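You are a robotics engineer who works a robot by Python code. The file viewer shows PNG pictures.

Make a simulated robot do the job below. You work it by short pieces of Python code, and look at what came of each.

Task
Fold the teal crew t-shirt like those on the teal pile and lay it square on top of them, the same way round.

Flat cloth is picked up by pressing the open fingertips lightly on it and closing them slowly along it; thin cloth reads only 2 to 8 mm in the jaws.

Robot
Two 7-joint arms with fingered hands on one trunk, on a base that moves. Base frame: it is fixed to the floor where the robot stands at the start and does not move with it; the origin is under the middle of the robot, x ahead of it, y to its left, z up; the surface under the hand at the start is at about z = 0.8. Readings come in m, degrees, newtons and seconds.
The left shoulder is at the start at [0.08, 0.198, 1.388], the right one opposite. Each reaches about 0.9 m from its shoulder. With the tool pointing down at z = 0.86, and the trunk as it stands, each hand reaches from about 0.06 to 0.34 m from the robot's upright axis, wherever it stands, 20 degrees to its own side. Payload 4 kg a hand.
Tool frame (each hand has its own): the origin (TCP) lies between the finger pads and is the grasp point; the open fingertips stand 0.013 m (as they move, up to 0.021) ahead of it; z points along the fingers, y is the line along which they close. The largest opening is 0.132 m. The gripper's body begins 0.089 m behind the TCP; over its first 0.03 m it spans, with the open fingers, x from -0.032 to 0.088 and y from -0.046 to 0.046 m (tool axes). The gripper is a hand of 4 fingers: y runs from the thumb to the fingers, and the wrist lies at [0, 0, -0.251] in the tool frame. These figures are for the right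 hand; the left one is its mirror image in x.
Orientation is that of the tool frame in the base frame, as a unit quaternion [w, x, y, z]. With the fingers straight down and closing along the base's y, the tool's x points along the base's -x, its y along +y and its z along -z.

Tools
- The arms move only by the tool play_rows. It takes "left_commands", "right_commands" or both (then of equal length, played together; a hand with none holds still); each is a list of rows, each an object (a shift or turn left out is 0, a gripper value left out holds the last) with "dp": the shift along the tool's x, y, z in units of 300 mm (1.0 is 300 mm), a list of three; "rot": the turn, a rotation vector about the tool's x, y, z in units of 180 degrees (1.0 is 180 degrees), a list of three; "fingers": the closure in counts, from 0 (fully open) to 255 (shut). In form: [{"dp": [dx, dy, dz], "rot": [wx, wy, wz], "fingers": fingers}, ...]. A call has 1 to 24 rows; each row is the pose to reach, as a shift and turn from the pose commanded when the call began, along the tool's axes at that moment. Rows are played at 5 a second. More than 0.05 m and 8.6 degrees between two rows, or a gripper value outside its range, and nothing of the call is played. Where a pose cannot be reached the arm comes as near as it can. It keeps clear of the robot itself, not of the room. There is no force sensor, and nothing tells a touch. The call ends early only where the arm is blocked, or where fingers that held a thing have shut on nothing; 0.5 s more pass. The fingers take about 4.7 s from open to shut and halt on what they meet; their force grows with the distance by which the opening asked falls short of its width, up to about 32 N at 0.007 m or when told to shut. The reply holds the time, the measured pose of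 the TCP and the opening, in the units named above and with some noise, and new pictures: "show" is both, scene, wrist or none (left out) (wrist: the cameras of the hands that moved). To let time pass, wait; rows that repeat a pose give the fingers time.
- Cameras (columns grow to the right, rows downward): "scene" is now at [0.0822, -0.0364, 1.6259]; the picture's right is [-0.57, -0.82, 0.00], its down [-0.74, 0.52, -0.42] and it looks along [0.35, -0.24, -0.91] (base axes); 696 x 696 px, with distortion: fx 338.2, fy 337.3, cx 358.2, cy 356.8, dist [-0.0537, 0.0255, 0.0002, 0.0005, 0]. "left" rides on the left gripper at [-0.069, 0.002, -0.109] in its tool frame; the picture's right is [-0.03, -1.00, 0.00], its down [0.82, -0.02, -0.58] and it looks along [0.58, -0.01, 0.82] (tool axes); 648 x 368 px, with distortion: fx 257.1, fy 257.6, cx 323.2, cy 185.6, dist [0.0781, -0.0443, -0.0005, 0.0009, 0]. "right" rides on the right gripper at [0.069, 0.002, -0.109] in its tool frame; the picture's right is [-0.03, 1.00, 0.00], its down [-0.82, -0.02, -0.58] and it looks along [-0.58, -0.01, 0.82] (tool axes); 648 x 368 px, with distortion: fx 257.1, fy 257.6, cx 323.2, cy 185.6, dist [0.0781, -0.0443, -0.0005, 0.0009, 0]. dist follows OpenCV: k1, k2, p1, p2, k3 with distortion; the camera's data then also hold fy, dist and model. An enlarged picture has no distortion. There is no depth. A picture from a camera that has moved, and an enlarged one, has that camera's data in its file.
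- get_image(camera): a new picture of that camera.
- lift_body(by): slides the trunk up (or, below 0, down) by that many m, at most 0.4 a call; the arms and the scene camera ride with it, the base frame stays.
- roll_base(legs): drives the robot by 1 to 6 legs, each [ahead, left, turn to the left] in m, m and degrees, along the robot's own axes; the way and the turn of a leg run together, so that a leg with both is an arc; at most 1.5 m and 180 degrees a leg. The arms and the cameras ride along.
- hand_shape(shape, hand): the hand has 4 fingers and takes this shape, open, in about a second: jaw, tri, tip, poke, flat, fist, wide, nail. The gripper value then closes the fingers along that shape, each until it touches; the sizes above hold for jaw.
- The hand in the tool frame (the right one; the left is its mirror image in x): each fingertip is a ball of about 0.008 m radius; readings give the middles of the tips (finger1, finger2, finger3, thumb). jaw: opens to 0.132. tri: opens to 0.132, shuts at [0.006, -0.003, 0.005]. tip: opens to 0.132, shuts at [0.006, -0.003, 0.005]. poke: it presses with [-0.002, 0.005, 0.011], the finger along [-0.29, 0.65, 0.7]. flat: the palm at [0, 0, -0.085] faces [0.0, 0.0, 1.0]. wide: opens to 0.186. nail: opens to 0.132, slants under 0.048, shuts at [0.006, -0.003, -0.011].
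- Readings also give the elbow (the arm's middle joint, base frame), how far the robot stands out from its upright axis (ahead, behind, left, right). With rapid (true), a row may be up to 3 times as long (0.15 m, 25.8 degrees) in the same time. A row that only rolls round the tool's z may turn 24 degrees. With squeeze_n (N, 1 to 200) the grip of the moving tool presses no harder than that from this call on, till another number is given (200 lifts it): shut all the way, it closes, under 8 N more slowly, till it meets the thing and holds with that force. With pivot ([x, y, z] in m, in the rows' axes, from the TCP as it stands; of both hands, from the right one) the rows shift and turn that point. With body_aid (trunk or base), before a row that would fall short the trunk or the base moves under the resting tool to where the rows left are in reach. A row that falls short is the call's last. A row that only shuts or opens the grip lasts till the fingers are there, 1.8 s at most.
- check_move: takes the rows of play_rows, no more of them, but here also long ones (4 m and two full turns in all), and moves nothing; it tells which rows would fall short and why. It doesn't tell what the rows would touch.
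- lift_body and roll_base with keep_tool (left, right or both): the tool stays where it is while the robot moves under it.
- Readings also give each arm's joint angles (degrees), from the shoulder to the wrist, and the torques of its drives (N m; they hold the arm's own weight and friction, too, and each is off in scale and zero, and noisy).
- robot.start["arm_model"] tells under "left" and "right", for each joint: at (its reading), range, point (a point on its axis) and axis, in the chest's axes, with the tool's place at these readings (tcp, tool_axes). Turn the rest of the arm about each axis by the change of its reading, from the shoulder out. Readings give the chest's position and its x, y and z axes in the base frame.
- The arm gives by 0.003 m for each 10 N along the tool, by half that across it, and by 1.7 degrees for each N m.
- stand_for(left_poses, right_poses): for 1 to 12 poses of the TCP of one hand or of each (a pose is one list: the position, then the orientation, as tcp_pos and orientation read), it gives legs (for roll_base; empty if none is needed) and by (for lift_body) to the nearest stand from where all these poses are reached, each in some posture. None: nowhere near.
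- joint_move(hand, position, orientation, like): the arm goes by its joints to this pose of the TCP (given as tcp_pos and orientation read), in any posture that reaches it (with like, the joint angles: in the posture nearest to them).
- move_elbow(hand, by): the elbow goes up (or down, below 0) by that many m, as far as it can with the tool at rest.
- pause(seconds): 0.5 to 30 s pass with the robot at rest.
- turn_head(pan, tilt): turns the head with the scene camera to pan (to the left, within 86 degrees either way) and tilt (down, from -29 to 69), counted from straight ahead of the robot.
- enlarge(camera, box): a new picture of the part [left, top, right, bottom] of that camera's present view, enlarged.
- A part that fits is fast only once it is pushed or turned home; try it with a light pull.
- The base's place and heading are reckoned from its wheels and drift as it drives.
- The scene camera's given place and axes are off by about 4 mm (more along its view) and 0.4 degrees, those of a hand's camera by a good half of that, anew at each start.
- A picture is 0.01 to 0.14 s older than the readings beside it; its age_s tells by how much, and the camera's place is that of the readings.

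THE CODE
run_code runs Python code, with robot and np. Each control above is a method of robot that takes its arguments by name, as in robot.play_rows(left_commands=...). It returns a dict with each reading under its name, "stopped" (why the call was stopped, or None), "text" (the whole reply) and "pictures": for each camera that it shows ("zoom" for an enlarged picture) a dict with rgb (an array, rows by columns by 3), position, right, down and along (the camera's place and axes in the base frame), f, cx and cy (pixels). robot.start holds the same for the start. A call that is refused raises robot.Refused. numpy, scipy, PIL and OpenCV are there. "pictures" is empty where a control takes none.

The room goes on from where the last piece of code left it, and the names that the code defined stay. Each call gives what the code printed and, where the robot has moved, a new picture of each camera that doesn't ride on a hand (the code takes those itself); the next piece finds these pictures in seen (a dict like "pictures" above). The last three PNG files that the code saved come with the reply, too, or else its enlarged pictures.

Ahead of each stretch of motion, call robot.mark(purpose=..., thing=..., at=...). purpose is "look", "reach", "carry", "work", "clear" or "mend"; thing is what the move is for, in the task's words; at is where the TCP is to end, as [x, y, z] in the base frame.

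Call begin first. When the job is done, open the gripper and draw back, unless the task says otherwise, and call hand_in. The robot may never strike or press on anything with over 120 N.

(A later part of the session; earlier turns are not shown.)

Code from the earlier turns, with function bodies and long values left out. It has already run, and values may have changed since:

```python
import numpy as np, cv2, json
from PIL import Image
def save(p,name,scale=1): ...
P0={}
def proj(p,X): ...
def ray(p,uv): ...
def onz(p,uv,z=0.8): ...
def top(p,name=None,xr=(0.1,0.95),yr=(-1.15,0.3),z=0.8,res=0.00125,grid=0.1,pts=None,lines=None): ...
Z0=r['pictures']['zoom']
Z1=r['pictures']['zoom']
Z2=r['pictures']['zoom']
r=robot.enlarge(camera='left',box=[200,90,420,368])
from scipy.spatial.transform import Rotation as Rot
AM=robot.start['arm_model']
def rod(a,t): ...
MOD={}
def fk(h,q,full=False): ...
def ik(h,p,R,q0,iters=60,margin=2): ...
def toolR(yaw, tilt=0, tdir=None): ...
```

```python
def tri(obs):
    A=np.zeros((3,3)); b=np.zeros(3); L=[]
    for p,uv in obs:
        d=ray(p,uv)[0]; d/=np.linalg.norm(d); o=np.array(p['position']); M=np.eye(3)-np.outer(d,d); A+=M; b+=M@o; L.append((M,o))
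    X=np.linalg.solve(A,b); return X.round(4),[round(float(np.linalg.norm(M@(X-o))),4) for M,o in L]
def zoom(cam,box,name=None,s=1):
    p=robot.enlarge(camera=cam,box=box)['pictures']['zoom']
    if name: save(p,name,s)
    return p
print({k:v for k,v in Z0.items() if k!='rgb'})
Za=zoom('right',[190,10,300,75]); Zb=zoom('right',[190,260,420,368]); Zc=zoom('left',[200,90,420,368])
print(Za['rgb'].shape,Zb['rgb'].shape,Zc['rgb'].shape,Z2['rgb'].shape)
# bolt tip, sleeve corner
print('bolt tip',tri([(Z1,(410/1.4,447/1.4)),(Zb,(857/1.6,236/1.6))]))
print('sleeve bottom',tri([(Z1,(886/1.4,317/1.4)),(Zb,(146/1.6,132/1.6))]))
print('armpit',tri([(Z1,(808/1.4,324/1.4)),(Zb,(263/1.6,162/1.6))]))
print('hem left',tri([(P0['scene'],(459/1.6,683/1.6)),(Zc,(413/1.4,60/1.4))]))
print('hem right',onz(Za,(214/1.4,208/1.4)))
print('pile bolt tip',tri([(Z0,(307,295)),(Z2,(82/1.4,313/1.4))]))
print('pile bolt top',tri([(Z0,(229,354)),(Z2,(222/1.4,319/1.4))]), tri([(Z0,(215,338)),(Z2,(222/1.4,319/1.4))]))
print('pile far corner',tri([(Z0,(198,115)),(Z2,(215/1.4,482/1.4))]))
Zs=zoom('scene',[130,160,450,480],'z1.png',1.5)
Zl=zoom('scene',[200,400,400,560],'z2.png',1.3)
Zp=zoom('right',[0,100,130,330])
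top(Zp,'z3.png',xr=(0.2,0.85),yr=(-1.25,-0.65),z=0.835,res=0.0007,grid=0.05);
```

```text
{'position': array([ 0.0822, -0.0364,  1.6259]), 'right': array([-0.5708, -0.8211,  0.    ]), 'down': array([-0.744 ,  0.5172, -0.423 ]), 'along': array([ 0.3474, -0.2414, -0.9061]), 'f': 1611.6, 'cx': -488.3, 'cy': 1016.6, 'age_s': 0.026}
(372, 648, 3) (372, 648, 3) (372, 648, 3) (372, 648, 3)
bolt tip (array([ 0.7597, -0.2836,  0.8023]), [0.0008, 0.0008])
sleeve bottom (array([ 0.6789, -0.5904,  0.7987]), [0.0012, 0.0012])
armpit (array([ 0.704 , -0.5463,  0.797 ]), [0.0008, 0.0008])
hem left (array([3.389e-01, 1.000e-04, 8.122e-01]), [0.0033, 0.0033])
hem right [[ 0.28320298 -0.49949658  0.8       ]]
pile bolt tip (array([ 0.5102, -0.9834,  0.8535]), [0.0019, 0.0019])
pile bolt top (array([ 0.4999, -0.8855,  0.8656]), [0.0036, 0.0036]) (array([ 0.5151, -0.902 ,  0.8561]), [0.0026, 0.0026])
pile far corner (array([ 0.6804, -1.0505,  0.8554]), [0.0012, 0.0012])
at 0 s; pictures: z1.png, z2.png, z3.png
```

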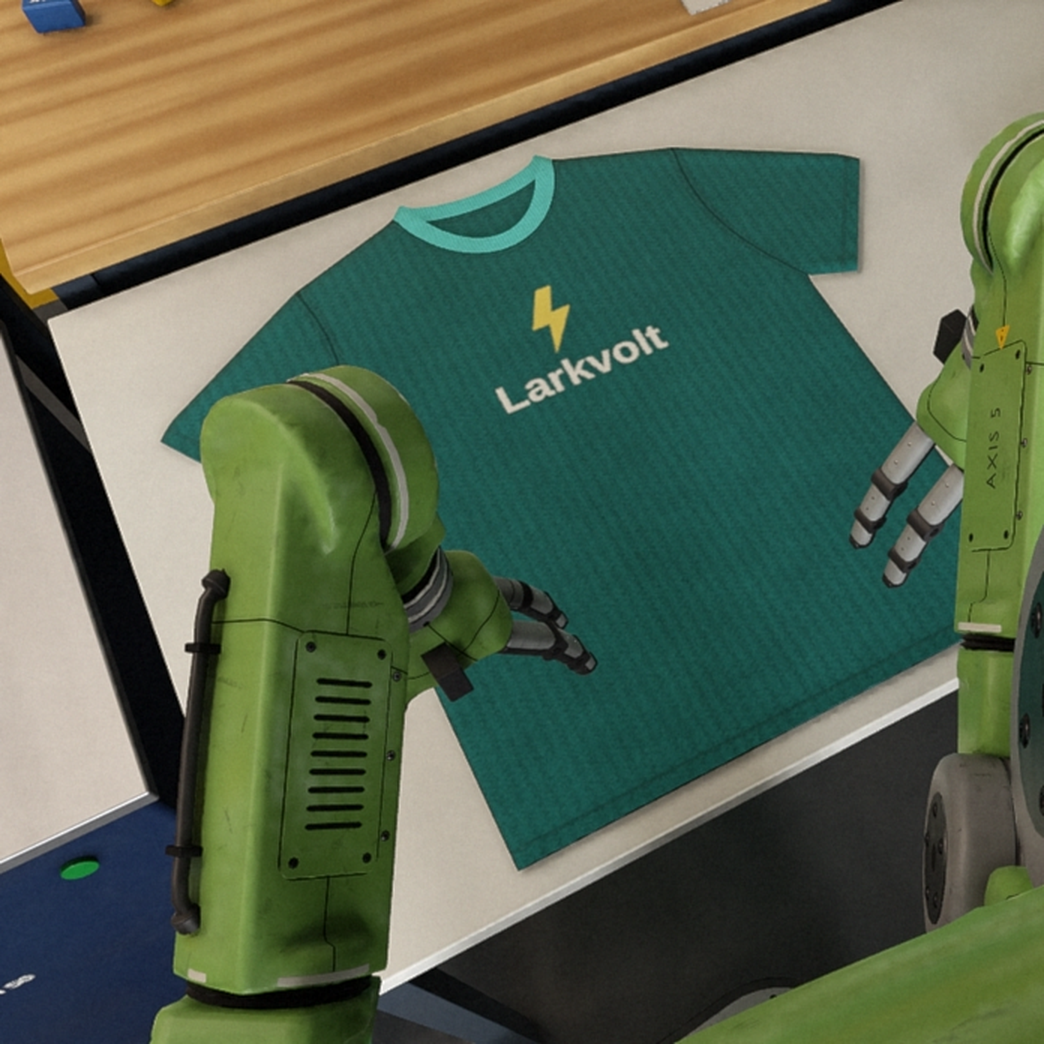

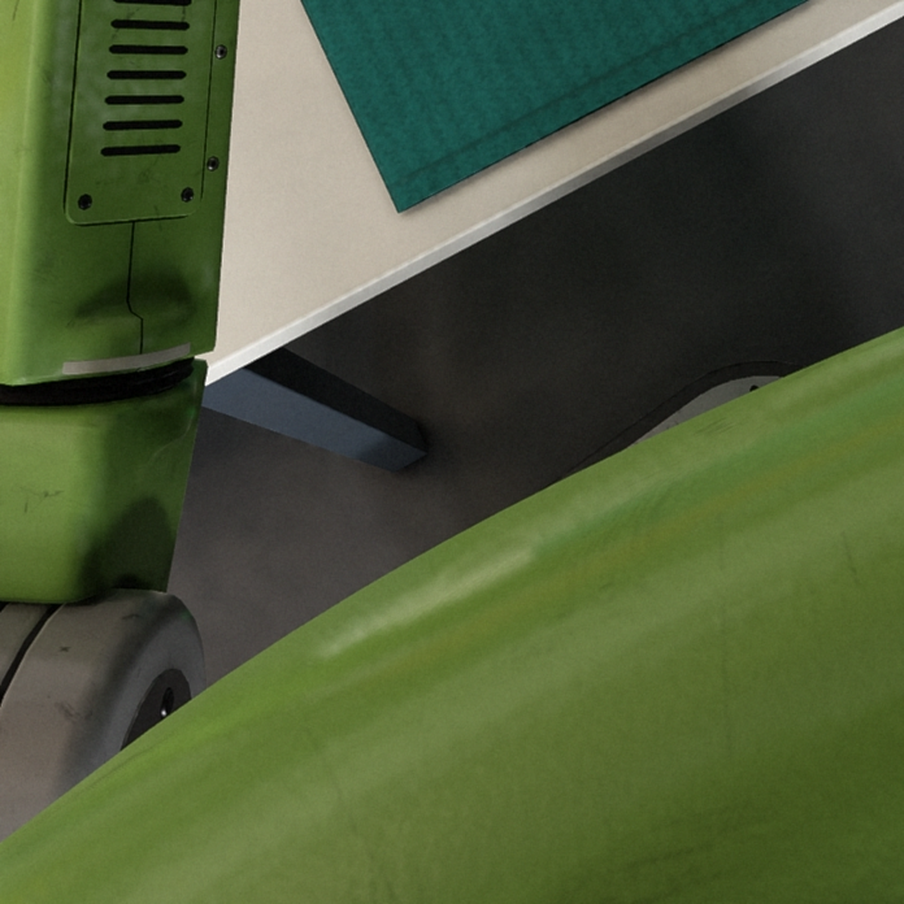

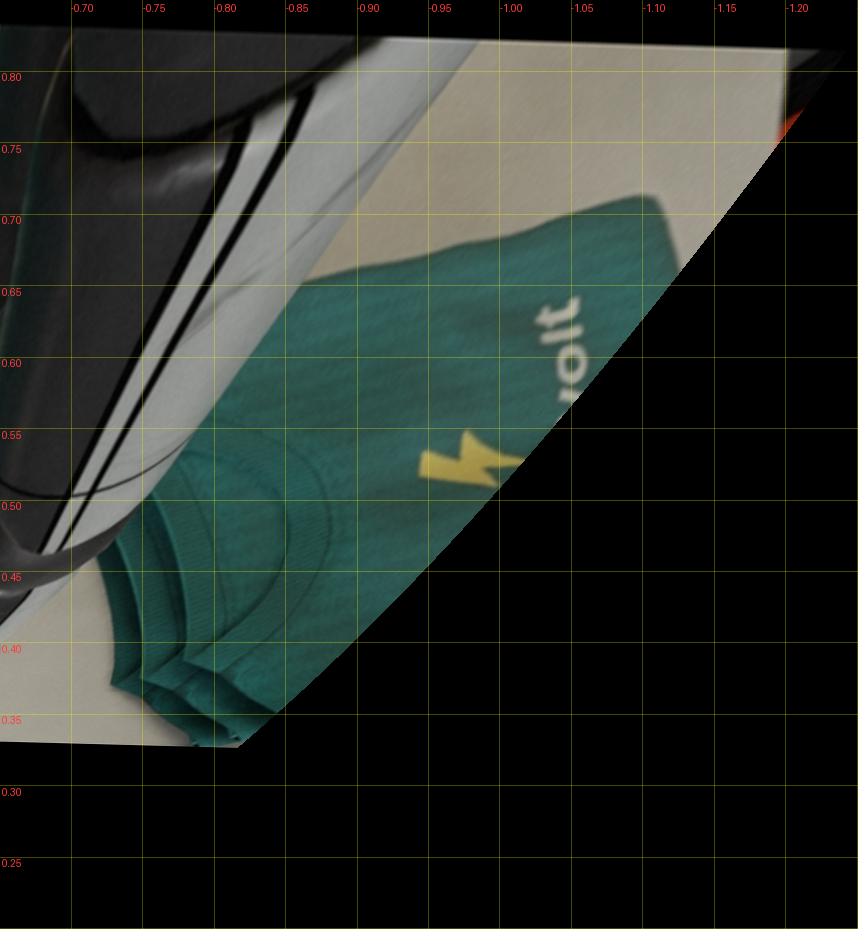

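```python
np.set_printoptions(precision=4,suppress=True,linewidth=160)
S={}
for k,uv in dict(collarL=(397,207),collarR=(537,155),neckL=(393,221),neckR=(552,160),shL=(300,291),shR=(673,148),tipL=(161,441),tipR=(859,158),cuffR=(858,270),pitR=(808,275),hemL=(519,869),bolt=(557,352),tblFL=(48,320)).items():
    S[k]=onz(Zs,np.array(uv)/1.5,0.802)[0]; print(k,S[k])
S['hemR']=onz(Za,(214/1.4,208/1.4),0.802)[0]; print(S['hemR'])
print('hemL by left cam',onz(Zc,(413/1.4,60/1.4),0.802))
print('table edge',onz(Zl,np.array([(207,372),(560,178),(903,4)])/1.3))
print('leg foot',onz(Zl,np.array([(428,453),(395,472),(417,421)])/1.3,0))
print('base corner',[onz(Zl,np.array([(740,362),(560,478),(800,366)])/1.3,z) for z in (0.1,0.25)])
print('pile fold corners',onz(Z0,[(196,115),(549,290)],0.85), 'text ends',onz(Z0,[(200,215),(432,306)],0.855),'far side',onz(Z0,[(72,242),(135,178)],0.85))
print('collar',onz(Z2,np.array([(310,103),(245,88),(62,8),(222,319),(82,313)])/1.4,0.855))
c=onz(Z0,[(196,115),(549,290)],0.85); d=c[0]-c[1]; print(np.linalg.norm(d),np.degrees(np.arctan2(d[1],d[0])))
hm=(S['hemL']+S['hemR'])/2; cm=(S['collarL']+S['collarR'])/2; d=cm-hm; print(hm,cm,np.linalg.norm(d),np.degrees(np.arctan2(d[1],d[0])))
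a=d/np.linalg.norm(d); b=np.array([-a[1],a[0],0])
for k in S: print(k,round((S[k]-hm)@a,3),round((S[k]-hm)@b,3))
```

```text
collarL [ 1.0211 -0.2437  0.802 ]
collarR [ 1.0036 -0.4026  0.802 ]
neckL [ 1.0056 -0.2312  0.802 ]
neckR [ 0.9879 -0.4121  0.802 ]
shL [ 0.9733 -0.1113  0.802 ]
shR [ 0.9288 -0.5289  0.802 ]
tipL [0.8794 0.0725 0.802 ]
tipR [ 0.8019 -0.685   0.802 ]
cuffR [ 0.676  -0.5876  0.802 ]
pitR [ 0.6996 -0.5421  0.802 ]
hemL [ 0.34   -0.0021  0.802 ]
bolt [ 0.7594 -0.2835  0.802 ]
tblFL [1.081  0.1091 0.802 ]
[ 0.283  -0.4988  0.802 ]
hemL by left cam [[0.3351 0.0047 0.802 ]]
table edge [[ 0.324   0.125   0.8   ]
 [ 0.3054 -0.0845  0.8   ]
 [ 0.2781 -0.306   0.8   ]]
leg foot [[0.3575 0.1319 0.    ]
 [0.3609 0.1686 0.    ]
 [0.3908 0.1256 0.    ]]
base corner [array([[ 0.2385, -0.1725,  0.1   ],
       [ 0.2494,  0.0296,  0.1   ],
       [ 0.2018, -0.2187,  0.1   ]]), array([[ 0.2231, -0.1591,  0.25  ],
       [ 0.2329,  0.0231,  0.25  ],
       [ 0.19  , -0.2007,  0.25  ]])]
pile fold corners [[ 0.6863 -1.0556  0.85  ]
 [ 0.4243 -1.1243  0.85  ]] text ends [[ 0.6071 -0.9775  0.855 ]
 [ 0.4566 -1.0416  0.855 ]] far side [[ 0.6414 -0.8925  0.85  ]
 [ 0.6633 -0.973   0.85  ]]
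collar [[ 0.3794 -0.7506  0.855 ]
 [ 0.3714 -0.7734  0.855 ]
 [ 0.3342 -0.8182  0.855 ]
 [ 0.5139 -0.9053  0.855 ]
 [ 0.5069 -0.9802  0.855 ]]
0.2708744877718934 14.694583689158362
[ 0.3115 -0.2504  0.802 ] [ 1.0124 -0.3232  0.802 ] 0.7046121224050667 -5.925678108597121
collarL 0.705 0.08
collarR 0.704 -0.08
neckL 0.688 0.091
neckR 0.689 -0.091
shL 0.644 0.207
shR 0.643 -0.213
tipL 0.532 0.38
tipR 0.533 -0.382
cuffR 0.397 -0.298
pitR 0.416 -0.25
hemL 0.003 0.25
bolt 0.449 0.013
tblFL 0.728 0.437
hemR -0.003 -0.25
at 0 s; pictures: none, as the robot has not moved
```

```python
# column edges from left cam
for uv in [(543/2,338/2),(435/2,715/2),(693/2,340/2),(737/2,712/2),(580/2,340/2),(513/2,708/2),(657/2,340/2),(665/2,708/2)]:
    d=ray(P0['left'],uv)[0]; print(uv,'dy/dx',round(d[1]/-d[0],3),'dz/dx',round(d[2]/-d[0],3))
def aik(h,p,R,q3):
    """all solutions for chest-frame pose with given joint 3"""
    sg=1 if h=='left' else -1
    sh=np.array([0.0784,0.1987 if h=='left' else -0.1964,0.0])
    W=p-0.2514*R[:,2]-sh
    out=[]
    hd=np.degrees(np.arctan2(W[1],W[0])); r=np.hypot(W[0],W[1])
    a3=np.radians(q3)
    # planar: angle from straight down, forward positive
    v2=np.array([0.0362,0.168]); v3=np.array([-0.0362,0.3052])  # (forward, down)
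    def rot(v,a): return np.array([v[0]*np.cos(a)+v[1]*np.sin(a),-v[0]*np.sin(a)+v[1]*np.cos(a)])
    E=np.array([0,0.168])+rot(v2,a3); lE=np.linalg.norm(E); l3=np.linalg.norm(v3); D=np.hypot(r,W[2])
    c=(D*D-lE*lE-l3*l3)/(2*lE*l3)
    if abs(c)>1: return out
    ang=lambda v:np.arctan2(v[0],v[1])
    a4=np.arccos(c)+ang(E)-ang(v3)-a3
    T=E+rot(v3,a3+a4); a2=ang([r,-W[2]])-ang(T)
    q=np.array([sg*hd,np.degrees(a2),q3,np.degrees(a4),0,0,0.])
    _,R0,P,A=fk(h,q,True)
    a5,a6,a7=A[4],A[5],A[6]
    M=R@R0.T; t=M@a7
    cb=a5@t; k=(a5@a6)*(a6@a7)
    c6=(cb-k)/(1-k)
    if abs(c6)>1: return out
    for s in (1,-1):
        t6=s*np.arccos(c6); w=rod(a6,t6)@a7
        wp=w-a5*(a5@w); tp=t-a5*(a5@t)
        t5=np.arctan2(a5@np.cross(wp,tp),wp@tp)
        R7=(rod(a5,t5)@rod(a6,t6)).T@M
        t7=Rot.from_matrix(R7).as_rotvec()@a7
        qq=q.copy(); qq[4:]=np.degrees([t5,t6,t7]); out.append(qq)
    return out
def margin(h,q):
    r=MOD[h]['rng']; return float(np.min(np.minimum(q-r[:,0],r[:,1]-q)))
def sols(h,p,R,step=6):
    o=[]
    for q3 in np.arange(-24,95,step):
        for q in aik(h,p,R,q3):
            if margin(h,q)>=0: o.append(q)
    return o
for h in MOD:
    print(aik(h,MOD[h]['tcp'],MOD[h]['R'],MOD[h]['at'][2]))
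TH=-5.9
UA=np.array([np.cos(np.radians(TH)),np.sin(np.radians(TH)),0]); VA=np.array([-UA[1],UA[0],0])
HM=np.array([0.3105,-0.249,0])
def shirt(s,v,z=0.8): return HM+s*UA+v*VA+np.array([0,0,z])
print('table edge in shirt s',[(np.array([x,y,0])-HM)@UA for x,y in [(0.324,0.125),(0.3054,-0.0845),(0.2781,-0.306)]])
def quat(R):
    q=Rot.from_matrix(R).as_quat(); return [float(q[3]),float(q[0]),float(q[1]),float(q[2])]
gl=shirt(0.03,0.137,0.812); gr=shirt(0.64,0.137,0.812); print(gl,gr)
for yl in (TH,TH+180):
  for yr in (TH,TH+180):
    r=robot.stand_for(left_poses=[list(gl)+quat(toolR(yl))],right_poses=[list(gr)+quat(toolR(yr))]); print(yl,yr,r['text'])
```

```text
(271.5, 169.0) dy/dx 0.353 dz/dx -1.603
(217.5, 357.5) dy/dx 0.333 dz/dx -0.393
(346.5, 170.0) dy/dx -0.196 dz/dx -1.613
(368.5, 356.0) dy/dx -0.181 dz/dx -0.402
(290.0, 170.0) dy/dx 0.218 dz/dx -1.595
(256.5, 354.0) dy/dx 0.204 dz/dx -0.404
(328.5, 170.0) dy/dx -0.063 dz/dx -1.607
(332.5, 354.0) dy/dx -0.057 dz/dx -0.406
[array([ -37.3542,  -27.2044,   85.9   ,   51.038 ,  124.8517,  141.6197, -107.784 ]), array([ -37.3542,  -27.2044,   85.9   ,   51.038 ,   55.186 , -141.6197, -177.4492])]
[array([ 38.4755, -39.828 ,  76.05  ,  80.8486, 109.3316, 160.1708, -19.1539]), array([  38.4755,  -39.828 ,   76.05  ,   80.8486,   70.8055, -160.1708,  -57.6814])]
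table edge in shirt s [np.float64(-0.025015920727348446), np.float64(-0.02198235666879968), np.float64(-0.02636919667772336)]
[ 0.3544 -0.1158  0.812 ] [ 0.9612 -0.1785  0.812 ]
-5.9 -5.9 legs: [[0.225, -0.15, 0.0], [0.0, 0.0, 30.0]]
by: -0.2
-5.9 174.1 legs: [[0.225, -0.15, 0.0], [0.0, 0.0, 30.0]]
by: -0.2
174.1 -5.9 legs: [[0.225, -0.15, 0.0], [0.0, 0.0, 30.0]]
by: -0.2
174.1 174.1 legs: [[0.225, -0.15, 0.0], [0.0, 0.0, 30.0]]
by: -0.2
at 0 s; pictures: scene
```

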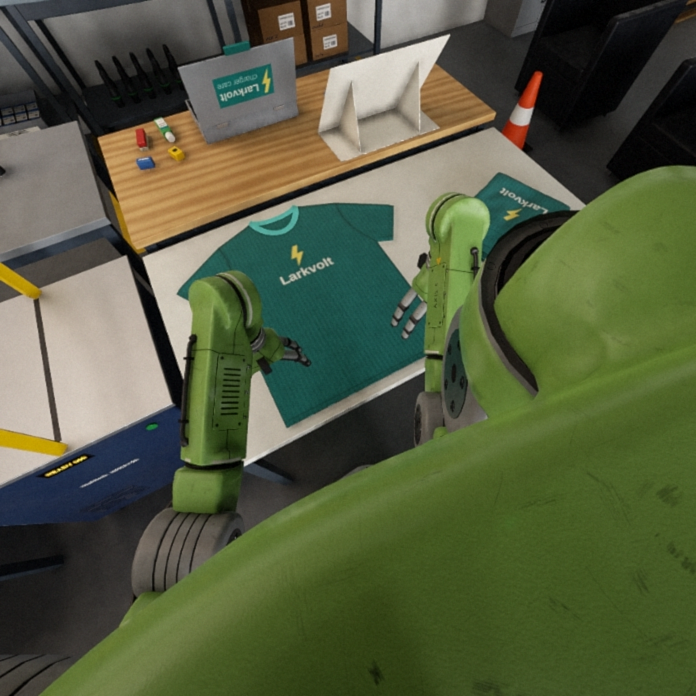

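```python
T0=HM-0.025*UA   # table frame origin: near edge, shirt's centre line
def T(u,v,z=0.8): return T0+u*UA+v*VA+np.array([0,0,z])
def toT(p): d=np.asarray(p)-T0; return np.stack([d@UA,d@VA,d[...,2]],-1)
def Rz(a): return Rot.from_euler('z',a,degrees=True).as_matrix()
def chest(base,zs,p,R):
    Rb=Rz(base[2]); return Rb.T@(p-np.array([base[0],base[1],zs])),Rb.T@R
def best(h,base,zs,p,R,sign=1):
    s=[q for q in sols(h,*chest(base,zs,p,R),step=4) if q[5]*sign>0]
    if not s: return None
    return max(s,key=lambda q:margin(h,q))
r=robot.get_image(camera='left'); print(r.keys())
for x in (1.0,1.05,1.1,1.15,1.3):
    print(x,robot.stand_for(right_poses=[[x,-0.4,0.812]+quat(toolR(TH))])['text'].replace('\n',' '))
for u in (-0.07,-0.1):
  for th in (35,45):
    for v in (0.05,0.0,-0.05,-0.1):
      for zs in (1.2,1.26):
        b=T(u,v); base=(b[0],b[1],TH+th)
        ql=best('left',base,zs,gl,toolR(TH)); qr=best('right',base,zs,gr,toolR(TH))
        pl,_=chest(base,zs,gl,np.eye(3)); pr,_=chest(base,zs,gr,np.eye(3))
        D=np.linalg.norm(pr+[0,0,0.2514]-[0.0784,-0.1964,0])
        print(u,th,v,zs,pl[:2].round(2),round(D,3),None if ql is None else (ql.round(0),round(margin('left',ql))),None if qr is None else qr.round(0))
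```

```text
dict_keys(['stopped', 'text', 'taken', 'pictures'])
1.0 legs: [[0.225, -0.225, 0.0], [0.0, 0.0, 30.0]] by: -0.3
1.05 legs: None by: None
1.1 legs: None by: None
1.15 legs: None by: None
1.3 legs: None by: None
-0.07 35 0.05 1.2 [ 0.15 -0.  ] 0.609 (array([ -70.,  -60.,   72.,  105.,  111.,  158., -124.]), 6) [ 15.  49.   8.  46. 133. 129.  63.]
-0.07 35 0.05 1.26 [ 0.15 -0.  ] 0.626 (array([ -70.,  -50.,   52.,  109.,  122.,  146., -114.]), 16) [ 15.  54.  -4.  44. 142. 115.  72.]
-0.07 35 0.0 1.2 [0.18 0.04] 0.628 (array([ -57.,  -63.,   68.,  112.,  111.,  158., -137.]), 3) [ 11.  59.   0.  40. 138. 122.  72.]
-0.07 35 0.0 1.26 [0.18 0.04] 0.644 (array([ -57.,  -49.,   44.,  118.,  120.,  148., -128.]), 16) [ 11.  64.  -8.  29. 148. 103.  82.]
-0.07 35 -0.05 1.2 [0.21 0.08] 0.65 (array([ -42.,  -63.,   64.,  116.,  109.,  160., -154.]), 3) None
-0.07 35 -0.05 1.26 [0.21 0.08] 0.665 (array([ -42.,  -49.,   40.,  122.,  120.,  148., -144.]), 16) None
-0.07 35 -0.1 1.2 [0.24 0.12] 0.674 (array([ -25.,  -63.,   64.,  116.,  109.,  161., -171.]), 1) None
-0.07 35 -0.1 1.26 [0.24 0.12] 0.689 (array([ -25.,  -52.,   44.,  120.,  122.,  145., -158.]), 14) None
-0.07 45 0.05 1.2 [ 0.15 -0.03] 0.583 (array([ -72.,  -57.,   76.,   97.,  112.,  157., -131.]), 7) [ 28.  34.  32.  38. 132. 131.  60.]
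-0.07 45 0.05 1.26 [ 0.15 -0.03] 0.6 (array([ -72.,  -47.,   56.,  102.,  122.,  146., -121.]), 18) [ 28.  42.   4.  53. 137. 124.  64.]
-0.07 45 0.0 1.2 [0.19 0.01] 0.6 (array([ -61.,  -59.,   72.,  104.,  110.,  160., -145.]), 4) [ 23.  44.  16.  44. 132. 131.  64.]
-0.07 45 0.0 1.26 [0.19 0.01] 0.616 (array([ -61.,  -48.,   52.,  108.,  121.,  146., -133.]), 18) [ 23.  49.   0.  48. 140. 119.  72.]
-0.07 45 -0.05 1.2 [0.22 0.04] 0.62 (array([ -47.,  -61.,   72.,  105.,  111.,  158., -156.]), 5) [ 18.  54.   4.  42. 136. 125.  73.]
-0.07 45 -0.05 1.26 [0.22 0.04] 0.636 (array([ -47.,  -50.,   52.,  110.,  122.,  145., -146.]), 16) [ 18.  58.  -4.  36. 145. 109.  81.]
-0.07 45 -0.1 1.2 [0.26 0.08] 0.643 (array([ -34.,  -63.,   76.,  102.,  115.,  153., -166.]), 3) [ 14.  68.  -4.  26. 144. 110.  85.]
-0.07 45 -0.1 1.26 [0.26 0.08] 0.659 (array([ -34.,  -52.,   56.,  106.,  124.,  143., -157.]), 14) None
-0.1 35 0.05 1.2 [ 0.18 -0.02] 0.637 (array([ -66.,  -57.,   76.,   97.,  112.,  157., -128.]), 7) [ 16.  63.   0.  31. 142. 115.  71.]
-0.1 35 0.05 1.26 [ 0.18 -0.02] 0.652 (array([ -66.,  -47.,   56.,  102.,  122.,  146., -118.]), 18) None
-0.1 35 0.0 1.2 [0.21 0.02] 0.655 (array([ -54.,  -59.,   72.,  104.,  110.,  159., -141.]), 5) None
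-0.1 35 0.0 1.26 [0.21 0.02] 0.67 (array([ -54.,  -49.,   52.,  108.,  121.,  146., -130.]), 17) None
-0.1 35 -0.05 1.2 [0.23 0.06] 0.676 (array([ -41.,  -62.,   72.,  106.,  112.,  157., -152.]), 4) None
-0.1 35 -0.05 1.26 [0.23 0.06] 0.69 (array([ -41.,  -48.,   48.,  113.,  120.,  148., -144.]), 16) None
-0.1 35 -0.1 1.2 [0.26 0.11] 0.699 (array([ -27.,  -62.,   72.,  106.,  112.,  157., -166.]), 4) None
-0.1 35 -0.1 1.26 [0.26 0.11] 0.714 (array([ -27.,  -51.,   52.,  110.,  122.,  145., -156.]), 15) None
-0.1 45 0.05 1.2 [ 0.17 -0.05] 0.611 (array([ -69.,  -57.,   84.,   86.,  118.,  150., -127.]), 9) [ 28.  50.   8.  45. 134. 129.  61.]
-0.1 45 0.05 1.26 [ 0.17 -0.05] 0.627 (array([ -69.,  -46.,   64.,   92.,  125.,  142., -121.]), 20) [ 28.  54.  -4.  43. 142. 114.  69.]
-0.1 45 0.0 1.2 [ 0.21 -0.01] 0.627 (array([ -59.,  -58.,   80.,   93.,  115.,  153., -141.]), 8) [ 24.  58.   0.  40. 138. 122.  69.]
-0.1 45 0.0 1.26 [ 0.21 -0.01] 0.643 (array([ -59.,  -47.,   60.,   98.,  123.,  143., -133.]), 19) [ 24.  64.  -8.  30. 147. 104.  79.]
-0.1 45 -0.05 1.2 [0.24 0.02] 0.646 (array([ -47.,  -60.,   80.,   94.,  116.,  152., -152.]), 6) [ 20.  73.  -8.  23. 146. 106.  82.]
-0.1 45 -0.05 1.26 [0.24 0.02] 0.661 (array([ -47.,  -46.,   56.,  102.,  122.,  146., -146.]), 18) None
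-0.1 45 -0.1 1.2 [0.28 0.06] 0.669 (array([ -35.,  -59.,   80.,   93.,  116.,  153., -164.]), 7) None
-0.1 45 -0.1 1.26 [0.28 0.06] 0.683 (array([ -35.,  -48.,   60.,   99.,  124.,  143., -156.]), 16) None
at 0 s; pictures: scene
```

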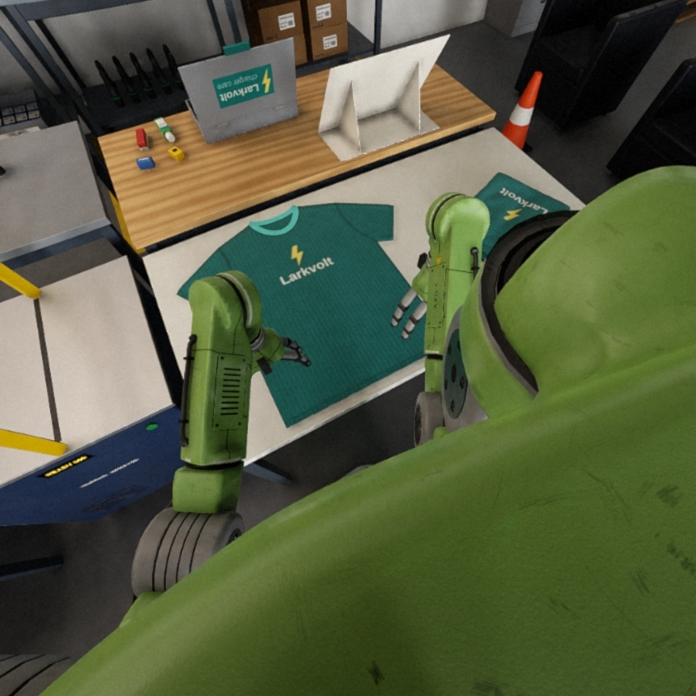

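```python
from scipy.spatial.transform import Slerp
def Rq(q): return Rot.from_quat([q[1],q[2],q[3],q[0]]).as_matrix()
ST={'r':robot.start}
CMD={}
def sync(r,hands=('left','right')):
    ST['r']=r
    for h in hands: CMD[h]=(np.array(r[h+'_tcp_pos'],float),Rq(r[h+'_orientation']))
sync(robot.start)
def cnt(w): return int(round(255*(1-w/0.132)))
def mkrows(p0,R0,poses,fing=None):
    rows=[]
    for i,(p,R) in enumerate(poses):
        d={'dp':[float(x) for x in R0.T@(np.asarray(p)-p0)/0.3],'rot':[float(x) for x in Rot.from_matrix(R0.T@R).as_rotvec()/np.pi]}
        if fing is not None and fing[i] is not None: d['fingers']=int(fing[i])
        rows.append(d)
    return rows
def brief(r):
    print('t',r['clock'],'stopped',r['stopped'],'base',r['robot x, y, heading'],'chest z',r['chest position'][2],'out',r['stands out'])
    for h in ('left','right'):
        p=np.array(r[h+'_tcp_pos']); R=Rq(r[h+'_orientation'])
        print(' ',h,p,'T',toT(p).round(3),'err mm',((p-CMD[h][0])*1000).round(1),'deg',np.degrees(Rot.from_matrix(R@CMD[h][1].T).as_rotvec()).round(1),'w',r[h+'_gripper_width'])
        print('     q',r[h+'_joint angles'],'tau',r[h+'_joint torques'],'elbow',r[h+'_elbow'])
        print('     tips',np.array(r[h+'_fingertips']).round(4).tolist())
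def play(L=None,R=None,fl=None,fr=None,quiet=False,**kw):
    n=len(L if L is not None else R); i=0
    nc=int(np.ceil(n/24)); per=int(np.ceil(n/nc))
    while i<n:
        j=min(n,i+per); a={}
        if L is not None: a['left_commands']=mkrows(*CMD['left'],L[i:j],None if fl is None else fl[i:j])
        if R is not None: a['right_commands']=mkrows(*CMD['right'],R[i:j],None if fr is None else fr[i:j])
        r=robot.play_rows(**a,**kw); ST['r']=r
        if L is not None: CMD['left']=(np.array(L[j-1][0],float),L[j-1][1])
        if R is not None: CMD['right']=(np.array(R[j-1][0],float),R[j-1][1])
        if r['stopped']:
            print('STOPPED',r['text']); brief(r); sync(r); return r
        i=j
    if not quiet: brief(r)
    return r
def ease(n,k=0.6):
    t=np.arange(1,n+1)/n
    return (1-k)*t+k*(3*t*t-2*t**3)
def seg(a,b,n,k=0.6,arc=0):
    sl=Slerp([0,1],Rot.from_matrix([a[1],b[1]]))
    return [(a[0]+(np.asarray(b[0])-a[0])*t+np.array([0,0,arc*np.sin(np.pi*t)]),sl(min(1,t)).as_matrix()) for t in ease(n,k)]
def steps(p0,poses):
    P=[p0]+list(poses)
    return round(max(np.linalg.norm(P[i+1][0]-P[i][0]) for i in range(len(poses))),4),round(max(np.degrees(Rot.from_matrix(P[i+1][1]@P[i][1].T).magnitude()) for i in range(len(poses))),2)
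def virt(base,zs,poses):
    """poses for a future stand, mapped to the present stand"""
    r=ST['r']; b=r['robot x, y, heading']; c=np.array(r['chest position']); Rb=Rz(b[2]); o=[]
    for p,R in poses:
        pc,Rc=chest(base,zs,p,R); o.append((Rb@pc+c,Rb@Rc))
    return o
def check(L=None,R=None):
    a={}
    if L is not None: a['left_commands']=mkrows(*CMD['left'],L)
    if R is not None: a['right_commands']=mkrows(*CMD['right'],R)
    r=robot.check_move(**a); print(r['text']); return r
gl=shirt(0.033,0.137,0.812); gr=shirt(0.632,0.137,0.812)
b=T(-0.08,0.0); B1=(b[0],b[1],TH+41); ZS1=1.22; print(B1)
up=np.array([0,0,0.04])
check(virt(B1,ZS1,[(gl+up,toolR(TH)),(gl,toolR(TH))]),virt(B1,ZS1,[(gr+up,toolR(TH)),(gr,toolR(TH))]))
print(best('left',B1,ZS1,gl,toolR(TH)),best('right',B1,ZS1,gr,toolR(TH)),chest(B1,ZS1,gl,np.eye(3))[0],np.linalg.norm(chest(B1,ZS1,gr,np.eye(3))[0]+[0,0,0.2514]-[0.0784,-0.1964,0]))
```

```text
(np.float64(0.2060562042026967), np.float64(-0.23820678363733908), 35.1)
every row is in reach
left fingertips at the last pose, as now bent (base frame): [[0.257, 0.056, 0.975], [0.23, 0.079, 0.975], [0.132, -0.032, 0.975], [0.159, -0.056, 0.975]]
right fingertips at the last pose, as now bent (base frame): [[0.68, -0.315, 0.976], [0.708, -0.339, 0.976], [0.61, -0.45, 0.976], [0.583, -0.427, 0.976]]
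[ -58.1102  -57.1972   68.      103.507   116.4012  152.1474 -136.5011] [ 17.9327  51.2512   4.      44.2293 136.9554 123.71    70.0075] [ 0.194   0.0129 -0.408 ] 0.6168964135803314
at 0 s; pictures: scene
```

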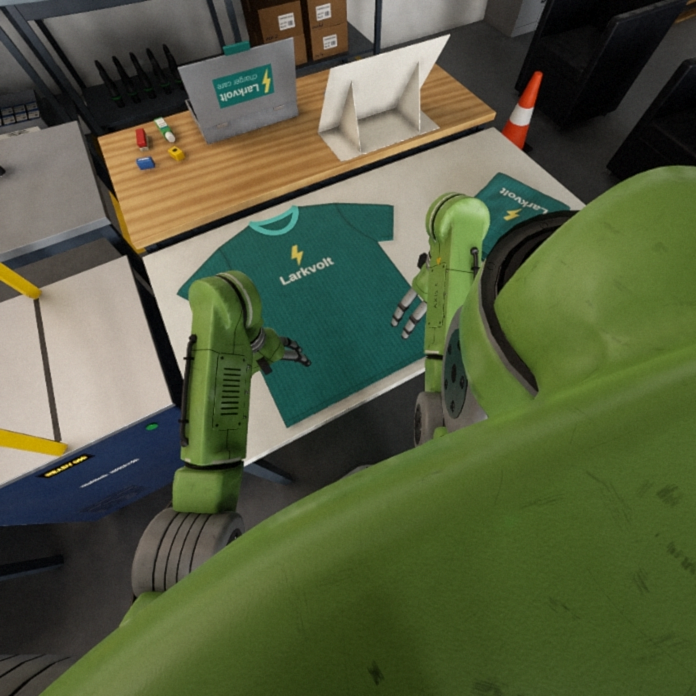

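```python
def track(h,base,zs,poses,q0,verbose=True):
    """follow poses with continuous best-margin solutions"""
    q=np.array(q0,float); out=[]
    for i,(p,R) in enumerate(poses):
        z=zs[i] if np.ndim(zs) else zs
        s=sols(h,*chest(base,z,p,R),step=5)
        if not s: out.append(None); continue
        c=[np.abs(x-q).max()*0.3-min(margin(h,x),20) for x in s]
        q=s[int(np.argmin(c))]; out.append(q)
    if verbose:
        for i in sorted(set(list(range(0,len(out),3))+[len(out)-1])):
            pc,Rc=chest(base,zs[i] if np.ndim(zs) else zs,*poses[i])
            print('  ',h[0],i,None if out[i] is None else (out[i].round(0).tolist(),round(margin(h,out[i]))),'wrist',(pc-0.2514*Rc[:,2]).round(2))
    return out
def linepose(mid,hd,z,tilt,D):
    """two hands on a line (table frame mid, heading hd from L to R), tools tilted to the line's left"""
    a=np.array([np.cos(np.radians(hd)),np.sin(np.radians(hd))]); m=np.array(mid)
    R=toolR(TH+hd,tilt,TH+hd+90)
    return (T(*(m-a*D/2),z),R),(T(*(m+a*D/2),z),R)
D1=0.599
def lerp(a,b,t): return np.array(a)+(np.array(b)-np.array(a))*t
A=[linepose(lerp((0.3575,0.137),(0.42,0.19),t*t),-38*t,1.07+0.25*t,50*t,D1) for t in ease(15,0.5)]
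ql=track('left',B1,1.42,[a[0] for a in A],[-58,-57,68,103,116,152,-136]); qr=track('right',B1,1.42,[a[1] for a in A],[18,51,4,44,137,124,70])
b=T(-0.23,0.07); B2=(b[0],b[1],TH)
for pp in A[-1]:
    pc,_=chest(B1,1.42,*pp); print(pc, pc[:2]+[-0.23,0.07])
mid=(chest(B1,1.42,*A[-1][0])[0]+chest(B1,1.42,*A[-1][1])[0])[:2]/2+[-0.23,0.07]
Bp=[linepose(lerp(mid,(0.56,0.03),t),-79-11*t,1.32,50+10*t,D1) for t in ease(10)]
Cp=[linepose(lerp((0.56,0.03),(0.08,0.03),t),-90,1.32-0.50*t,60-25*t,D1) for t in ease(22,0.3)]
ql=track('left',B2,1.42,[a[0] for a in Bp+Cp],ql[-1]); qr=track('right',B2,1.42,[a[1] for a in Bp+Cp],qr[-1])
```

```text
l 0 None wrist [ 0.19  0.01 -0.09]
   l 3 None wrist [ 0.19  0.01 -0.05]
   l 6 None wrist [ 0.2   0.02 -0.  ]
   l 9 None wrist [0.21 0.04 0.03]
   l 12 ([-41.0, -39.0, 91.0, 103.0, 68.0, 160.0, 132.0], 4) wrist [0.24 0.06 0.05]
   l 14 ([-35.0, -30.0, 86.0, 103.0, 79.0, 152.0, 133.0], 9) wrist [0.26 0.07 0.06]
   r 0 ([19.0, 47.0, 16.0, 46.0, 128.0, 140.0, 60.0], 24) wrist [ 0.64 -0.39 -0.09]
   r 3 ([26.0, 35.0, 41.0, 39.0, 135.0, 142.0, 62.0], 22) wrist [ 0.58 -0.44 -0.05]
   r 6 ([34.0, 26.0, 56.0, 40.0, 145.0, 145.0, 67.0], 19) wrist [ 0.51 -0.49 -0.  ]
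   r 9 ([41.0, 25.0, 51.0, 59.0, 152.0, 150.0, 74.0], 12) wrist [ 0.44 -0.52  0.03]
   r 12 ([46.0, 35.0, 26.0, 88.0, 158.0, 154.0, 86.0], 6) wrist [ 0.39 -0.52  0.05]
   r 14 ([48.0, 39.0, 16.0, 99.0, 163.0, 150.0, 94.0], 1) wrist [ 0.37 -0.52  0.06]
[ 0.4449  0.1094 -0.1   ] [0.2149 0.1794]
[ 0.5592 -0.4786 -0.1   ] [ 0.3292 -0.4086]
   l 0 ([-31.0, -25.0, 81.0, 104.0, 84.0, 151.0, 132.0], 13) wrist [0.27 0.08 0.06]
   l 3 ([-11.0, 1.0, 56.0, 104.0, 112.0, 138.0, 133.0], 26) wrist [0.37 0.14 0.05]
   l 6 ([2.0, 26.0, 31.0, 94.0, 142.0, 114.0, 143.0], 22) wrist [0.49 0.21 0.04]
   l 9 ([7.0, 42.0, 16.0, 82.0, 157.0, 96.0, 146.0], 7) wrist [0.57 0.26 0.03]
   l 12 ([8.0, 30.0, 16.0, 95.0, 155.0, 102.0, 144.0], 9) wrist [ 0.53  0.26 -0.02]
   l 15 ([9.0, 17.0, 16.0, 107.0, 155.0, 104.0, 142.0], 9) wrist [ 0.47  0.26 -0.07]
   l 18 ([10.0, 6.0, 6.0, 122.0, 156.0, 102.0, 141.0], 8) wrist [ 0.41  0.26 -0.14]
   l 21 ([13.0, -2.0, -9.0, 134.0, 161.0, 93.0, 141.0], 3) wrist [ 0.34  0.26 -0.2 ]
   l 24 ([17.0, -45.0, 41.0, 105.0, 32.0, -71.0, 1.0], 21) wrist [ 0.28  0.26 -0.27]
   l 27 ([22.0, -46.0, 26.0, 109.0, 34.0, -63.0, -11.0], 20) wrist [ 0.23  0.26 -0.33]
   l 30 ([31.0, -43.0, 11.0, 111.0, 39.0, -58.0, -27.0], 23) wrist [ 0.18  0.26 -0.38]
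   l 31 ([35.0, -42.0, 6.0, 111.0, 41.0, -57.0, -32.0], 24) wrist [ 0.17  0.26 -0.39]
   r 0 ([46.0, 44.0, 6.0, 104.0, 163.0, 148.0, 97.0], 1) wrist [ 0.38 -0.51  0.06]
   r 3 ([35.0, 17.0, 61.0, 62.0, 71.0, -115.0, 12.0], 34) wrist [ 0.44 -0.45  0.05]
   r 6 ([23.0, 27.0, 46.0, 64.0, 53.0, -100.0, 14.0], 49) wrist [ 0.52 -0.39  0.04]
   r 9 ([16.0, 33.0, 41.0, 58.0, 40.0, -88.0, 13.0], 54) wrist [ 0.57 -0.34  0.03]
   r 12 ([18.0, 21.0, 41.0, 72.0, 43.0, -94.0, 15.0], 54) wrist [ 0.53 -0.34 -0.02]
   r 15 ([20.0, 6.0, 41.0, 85.0, 46.0, -97.0, 15.0], 54) wrist [ 0.47 -0.34 -0.07]
   r 18 ([24.0, -9.0, 41.0, 95.0, 47.0, -95.0, 10.0], 52) wrist [ 0.41 -0.34 -0.14]
   r 21 ([28.0, -22.0, 36.0, 103.0, 47.0, -90.0, 1.0], 44) wrist [ 0.34 -0.34 -0.2 ]
   r 24 ([35.0, -32.0, 31.0, 106.0, 48.0, -83.0, -12.0], 34) wrist [ 0.28 -0.34 -0.27]
   r 27 ([44.0, -32.0, 16.0, 110.0, 51.0, -79.0, -26.0], 34) wrist [ 0.23 -0.34 -0.33]
   r 30 ([55.0, -28.0, 1.0, 112.0, 54.0, -77.0, -42.0], 27) wrist [ 0.18 -0.34 -0.38]
   r 31 ([59.0, -29.0, 1.0, 109.0, 54.0, -77.0, -47.0], 27) wrist [ 0.17 -0.34 -0.39]
at 0 s; pictures: none, as the robot has not moved
```

```python
def bestm(h,pc,Rc):
    s=[q for q in sols(h,pc,Rc,step=8) if q[5]>0]
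    if not s: return -1,None
    q=max(s,key=lambda q:margin(h,q)); return margin(h,q),q
def scan(h,pc,yaw,tilts=(0,10,20,30,40,50,60,75)):
    return [int(bestm(h,np.array(pc),toolR(yaw,t,yaw+90))[0]) for t in tilts]
print('tilts 0,10,20,30,40,50,60,75')
for z in (-0.41,-0.38,-0.35): print('L grasp',z,scan('left',(0.194,0.013,z),-41))
for (x,y,z,hd) in [(0.25,0.03,-0.38,-50),(0.3,0.05,-0.33,-56),(0.36,0.08,-0.27,-64),(0.42,0.1,-0.2,-72),(0.47,0.13,-0.14,-78),(0.52,0.16,-0.1,-84),(0.56,0.2,-0.1,-90),(0.6,0.25,-0.1,-90)]:
    xr=x+D1*np.cos(np.radians(hd)); yr=y+D1*np.sin(np.radians(hd))
    print((x,y,z,hd),scan('left',(x,y,z),hd),(round(xr,2),round(yr,2)),scan('right',(xr,yr,z),hd))
for zs in (1.42,1.32):
  for x0 in (0.3,0.36):
    print('zs',zs,'x0',x0)
    for t in (0,0.25,0.5,0.75,0.9,1):
        x=x0+0.48*(1-t); z=1.31-0.49*t-zs
        print('  ',round(x,2),round(z,2),scan('left',(x,0.3,z),-90))
```

```text
tilts 0,10,20,30,40,50,60,75
L grasp -0.41 [8, 5, 2, -1, -1, -1, -1, -1]
L grasp -0.38 [1, -1, -1, -1, -1, -1, -1, -1]
L grasp -0.35 [-1, -1, -1, -1, -1, -1, -1, -1]
(0.25, 0.03, -0.38, -50) [6, 6, 4, 3, -1, -1, -1, -1] (np.float64(0.64), np.float64(-0.43)) [29, 20, 9, -1, -1, 3, 14, 28]
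(0.3, 0.05, -0.33, -56) [-1, -1, -1, 4, 3, 4, 6, -1] (np.float64(0.63), np.float64(-0.45)) [31, 26, 15, 1, -1, 3, 14, 29]
(0.36, 0.08, -0.27, -64) [-1, -1, -1, 3, 2, 5, 9, 16] (np.float64(0.62), np.float64(-0.46)) [22, 26, 20, 10, -1, 1, 11, 28]
(0.42, 0.1, -0.2, -72) [-1, -1, -1, -1, 11, 18, 10, 12] (np.float64(0.61), np.float64(-0.47)) [9, 15, 21, 15, 4, -1, 7, 24]
(0.47, 0.13, -0.14, -78) [-1, -1, -1, -1, 6, 21, 19, 4] (np.float64(0.59), np.float64(-0.46)) [-1, 9, 17, 17, 13, -1, 0, 18]
(0.52, 0.16, -0.1, -84) [-1, -1, -1, -1, 2, 15, 29, 13] (np.float64(0.58), np.float64(-0.44)) [-1, 3, 12, 15, 14, 11, -1, 10]
(0.56, 0.2, -0.1, -90) [-1, -1, -1, -1, 7, 23, 30, 14] (np.float64(0.56), np.float64(-0.4)) [-1, -1, -1, 7, 15, 14, 2, 3]
(0.6, 0.25, -0.1, -90) [-1, 0, -1, 7, 15, 27, 24, 5] (np.float64(0.6), np.float64(-0.35)) [-1, 3, 7, 12, 20, 20, 9, -1]
zs 1.42 x0 0.3
   0.78 -0.11 [-1, -1, 22, 24, 18, 11, 3, -1]
   0.66 -0.23 [12, 23, 27, 27, 21, 9, -1, 2]
   0.54 -0.35 [18, 23, 28, 23, 9, -1, 2, 22]
   0.42 -0.48 [31, 29, 17, 2, -1, 5, 21, 30]
   0.35 -0.55 [30, 17, 4, -1, 2, 17, 26, 30]
   0.3 -0.6 [22, 9, -1, -1, 9, 18, 19, 5]
zs 1.42 x0 0.36
   0.84 -0.11 [-1, -1, -1, -1, 9, 5, -1, -1]
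   0.72 -0.23 [-1, 30, 29, 24, 16, 6, -1, 3]
   0.6 -0.35 [25, 30, 28, 20, 8, -1, -1, 23]
   0.48 -0.48 [30, 30, 17, 5, -1, 3, 17, 34]
   0.41 -0.55 [30, 18, 6, -1, 0, 14, 32, 34]
   0.36 -0.6 [22, 11, -1, -1, 8, 23, 31, 34]
zs 1.32 x0 0.3
   0.78 -0.01 [-1, -1, -1, 25, 23, 17, 9, -1]
   0.66 -0.13 [-1, 6, 20, 23, 26, 22, 9, -1]
   0.54 -0.26 [0, 7, 15, 24, 24, 9, -1, 9]
   0.42 -0.38 [7, 21, 26, 15, 0, -1, 8, 22]
   0.35 -0.45 [22, 28, 17, 0, -1, 6, 20, 26]
   0.3 -0.5 [28, 22, 7, -1, -1, 9, 14, 5]
zs 1.32 x0 0.36
   0.84 -0.01 [-1, -1, -1, -1, 10, 8, 3, -1]
   0.72 -0.13 [-1, 22, 26, 28, 26, 16, 6, -1]
   0.6 -0.26 [12, 16, 23, 26, 23, 9, -1, 7]
   0.48 -0.38 [15, 23, 27, 19, 4, -1, 5, 29]
   0.41 -0.45 [24, 28, 20, 5, -1, 3, 18, 27]
   0.36 -0.5 [30, 26, 11, -1, -1, 11, 25, 26]
at 0 s; pictures: none, as the robot has not moved
```

```python
def leg_to(B):
    b=ST['r']['robot x, y, heading']; d=(Rz(b[2]).T@np.array([B[0]-b[0],B[1]-b[1],0])); th=B[2]-b[2]; t=np.radians(th)
    k=1 if abs(t)<1e-6 else (t/2)/np.sin(t/2)
    d=Rz(-th/2)@d*k
    return [float(d[0]),float(d[1]),float(th)]
robot.mark(purpose='reach',thing='teal crew t-shirt',at=[float(x) for x in gr])
lg=leg_to(B1); print(lg)
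r=robot.roll_base(legs=[lg]); sync(r); brief(r); print(r['text'][:300])
Ps=r['pictures']['scene']
top(Ps,'t1.png',xr=(0.1,1.2),yr=(-1.35,0.35),res=0.0014,pts=[S[k] for k in S]+[gl,gr]);
```

```text
[0.1268908366040527, -0.29208730802279764, 35.300000000000004]
t 2.9 stopped None base [0.2064, -0.2404, 36.0] chest z 1.388 out [0.48, 0.28, 0.32, 0.47]
  left [ 0.544  -0.042   0.9986] T [0.236 0.23  0.999] err mm [0. 0. 0.] deg [0. 0. 0.] w 0.1319
     q [-37.4, -27.2, 85.9, 50.8, 125.0, 141.5, -107.6] tau [0.18, 5.26, 14.24, 8.87, -0.03, 0.12, 0.05] elbow [0.243, -0.033, 1.182]
     tips [[-0.0175, 0.0737, 0.0048], [0.0184, 0.0741, 0.0052], [0.0181, -0.0736, 0.0042], [-0.0183, -0.0743, 0.0049]]
  right [ 0.6984 -0.3662  0.9984] T [ 0.423 -0.077  0.998] err mm [0. 0. 0.] deg [0. 0. 0.] w 0.1319
     q [38.5, -40.1, 76.3, 80.6, 109.8, 159.7, -18.7] tau [1.01, 4.99, 17.04, 5.61, 0.02, -0.01, -0.07] elbow [0.408, -0.352, 1.145]
     tips [[0.0183, 0.0745, 0.005], [-0.0181, 0.0737, 0.0045], [-0.0187, -0.0735, 0.0045], [0.0176, -0.0746, 0.0056]]
clock: 2.9
left_tcp_pos: [0.544, -0.042, 0.9986]
left_orientation: [-0.002, -0.307, 0.952, 0.0]
left_gripper_width: 0.1319
left_shape: jaw
left_fingertips: [[-0.0175, 0.0737, 0.0048], [0.0184, 0.0741, 0.0052], [0.0181, -0.0736, 0.0042], [-0.0183, -0.0743, 0.0049]]
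left_joint angles: [-37.4, -27.2, 8
at 3 s; pictures: scene, t1.png
```

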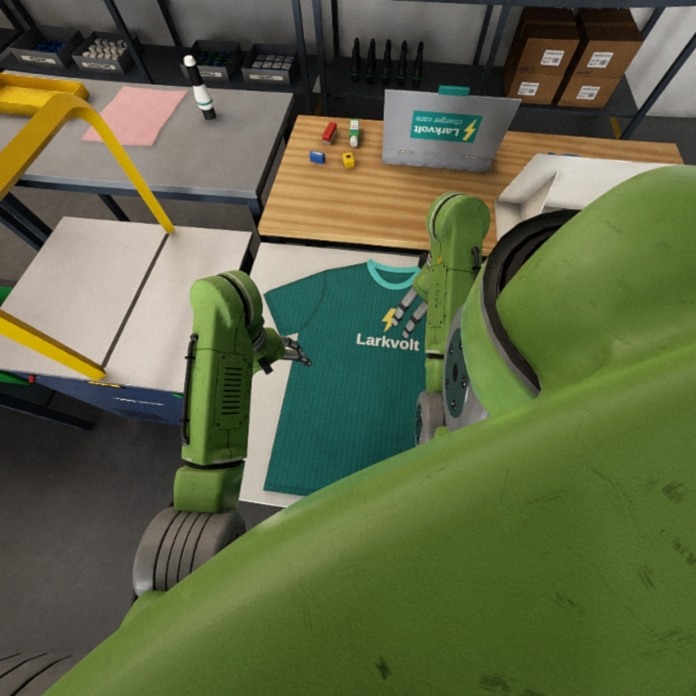

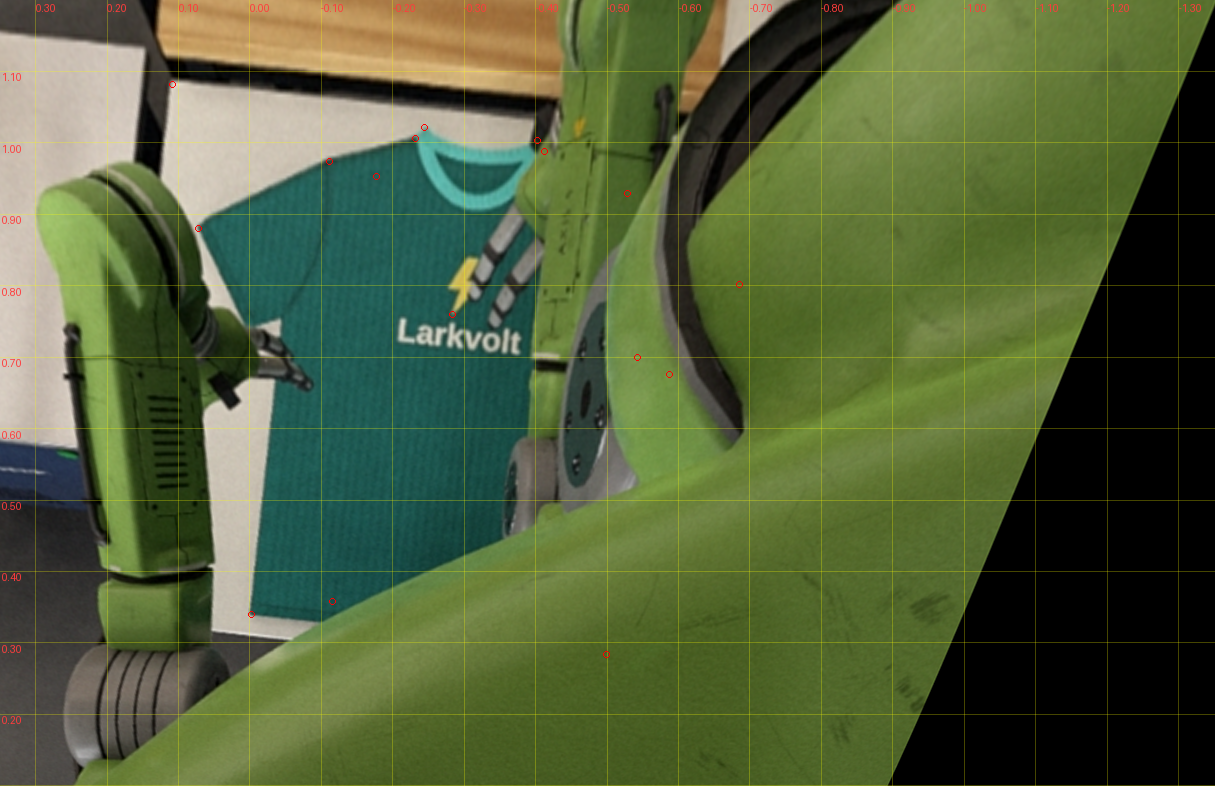

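```python
pl=robot.get_image(camera='left')['pictures']['left']; pr=robot.get_image(camera='right')['pictures']['right']
Image.fromarray(np.vstack([pl['rgb'],pr['rgb']]).astype(np.uint8)).resize((972,1104)).save('h0.png')
n=9
L=seg(CMD['left'],(np.r_[gl[:2],0.985],toolR(TH)),n); R=seg(CMD['right'],(np.r_[gr[:2],0.985],toolR(TH)),n)
print(steps(CMD['left'][0:2],L),steps(CMD['right'],R))
c=check(L,R)
```

```text
(np.float64(0.029), np.float64(6.0)) (np.float64(0.0457), np.float64(6.0))
every row is in reach
left fingertips at the last pose, as now bent (base frame): [[0.381, -0.044, 0.98], [0.345, -0.04, 0.98], [0.33, -0.188, 0.98], [0.366, -0.191, 0.98]]
right fingertips at the last pose, as now bent (base frame): [[0.941, -0.102, 0.981], [0.977, -0.105, 0.981], [0.962, -0.253, 0.981], [0.926, -0.249, 0.981]]
at 3 s; pictures: scene, h0.png
```

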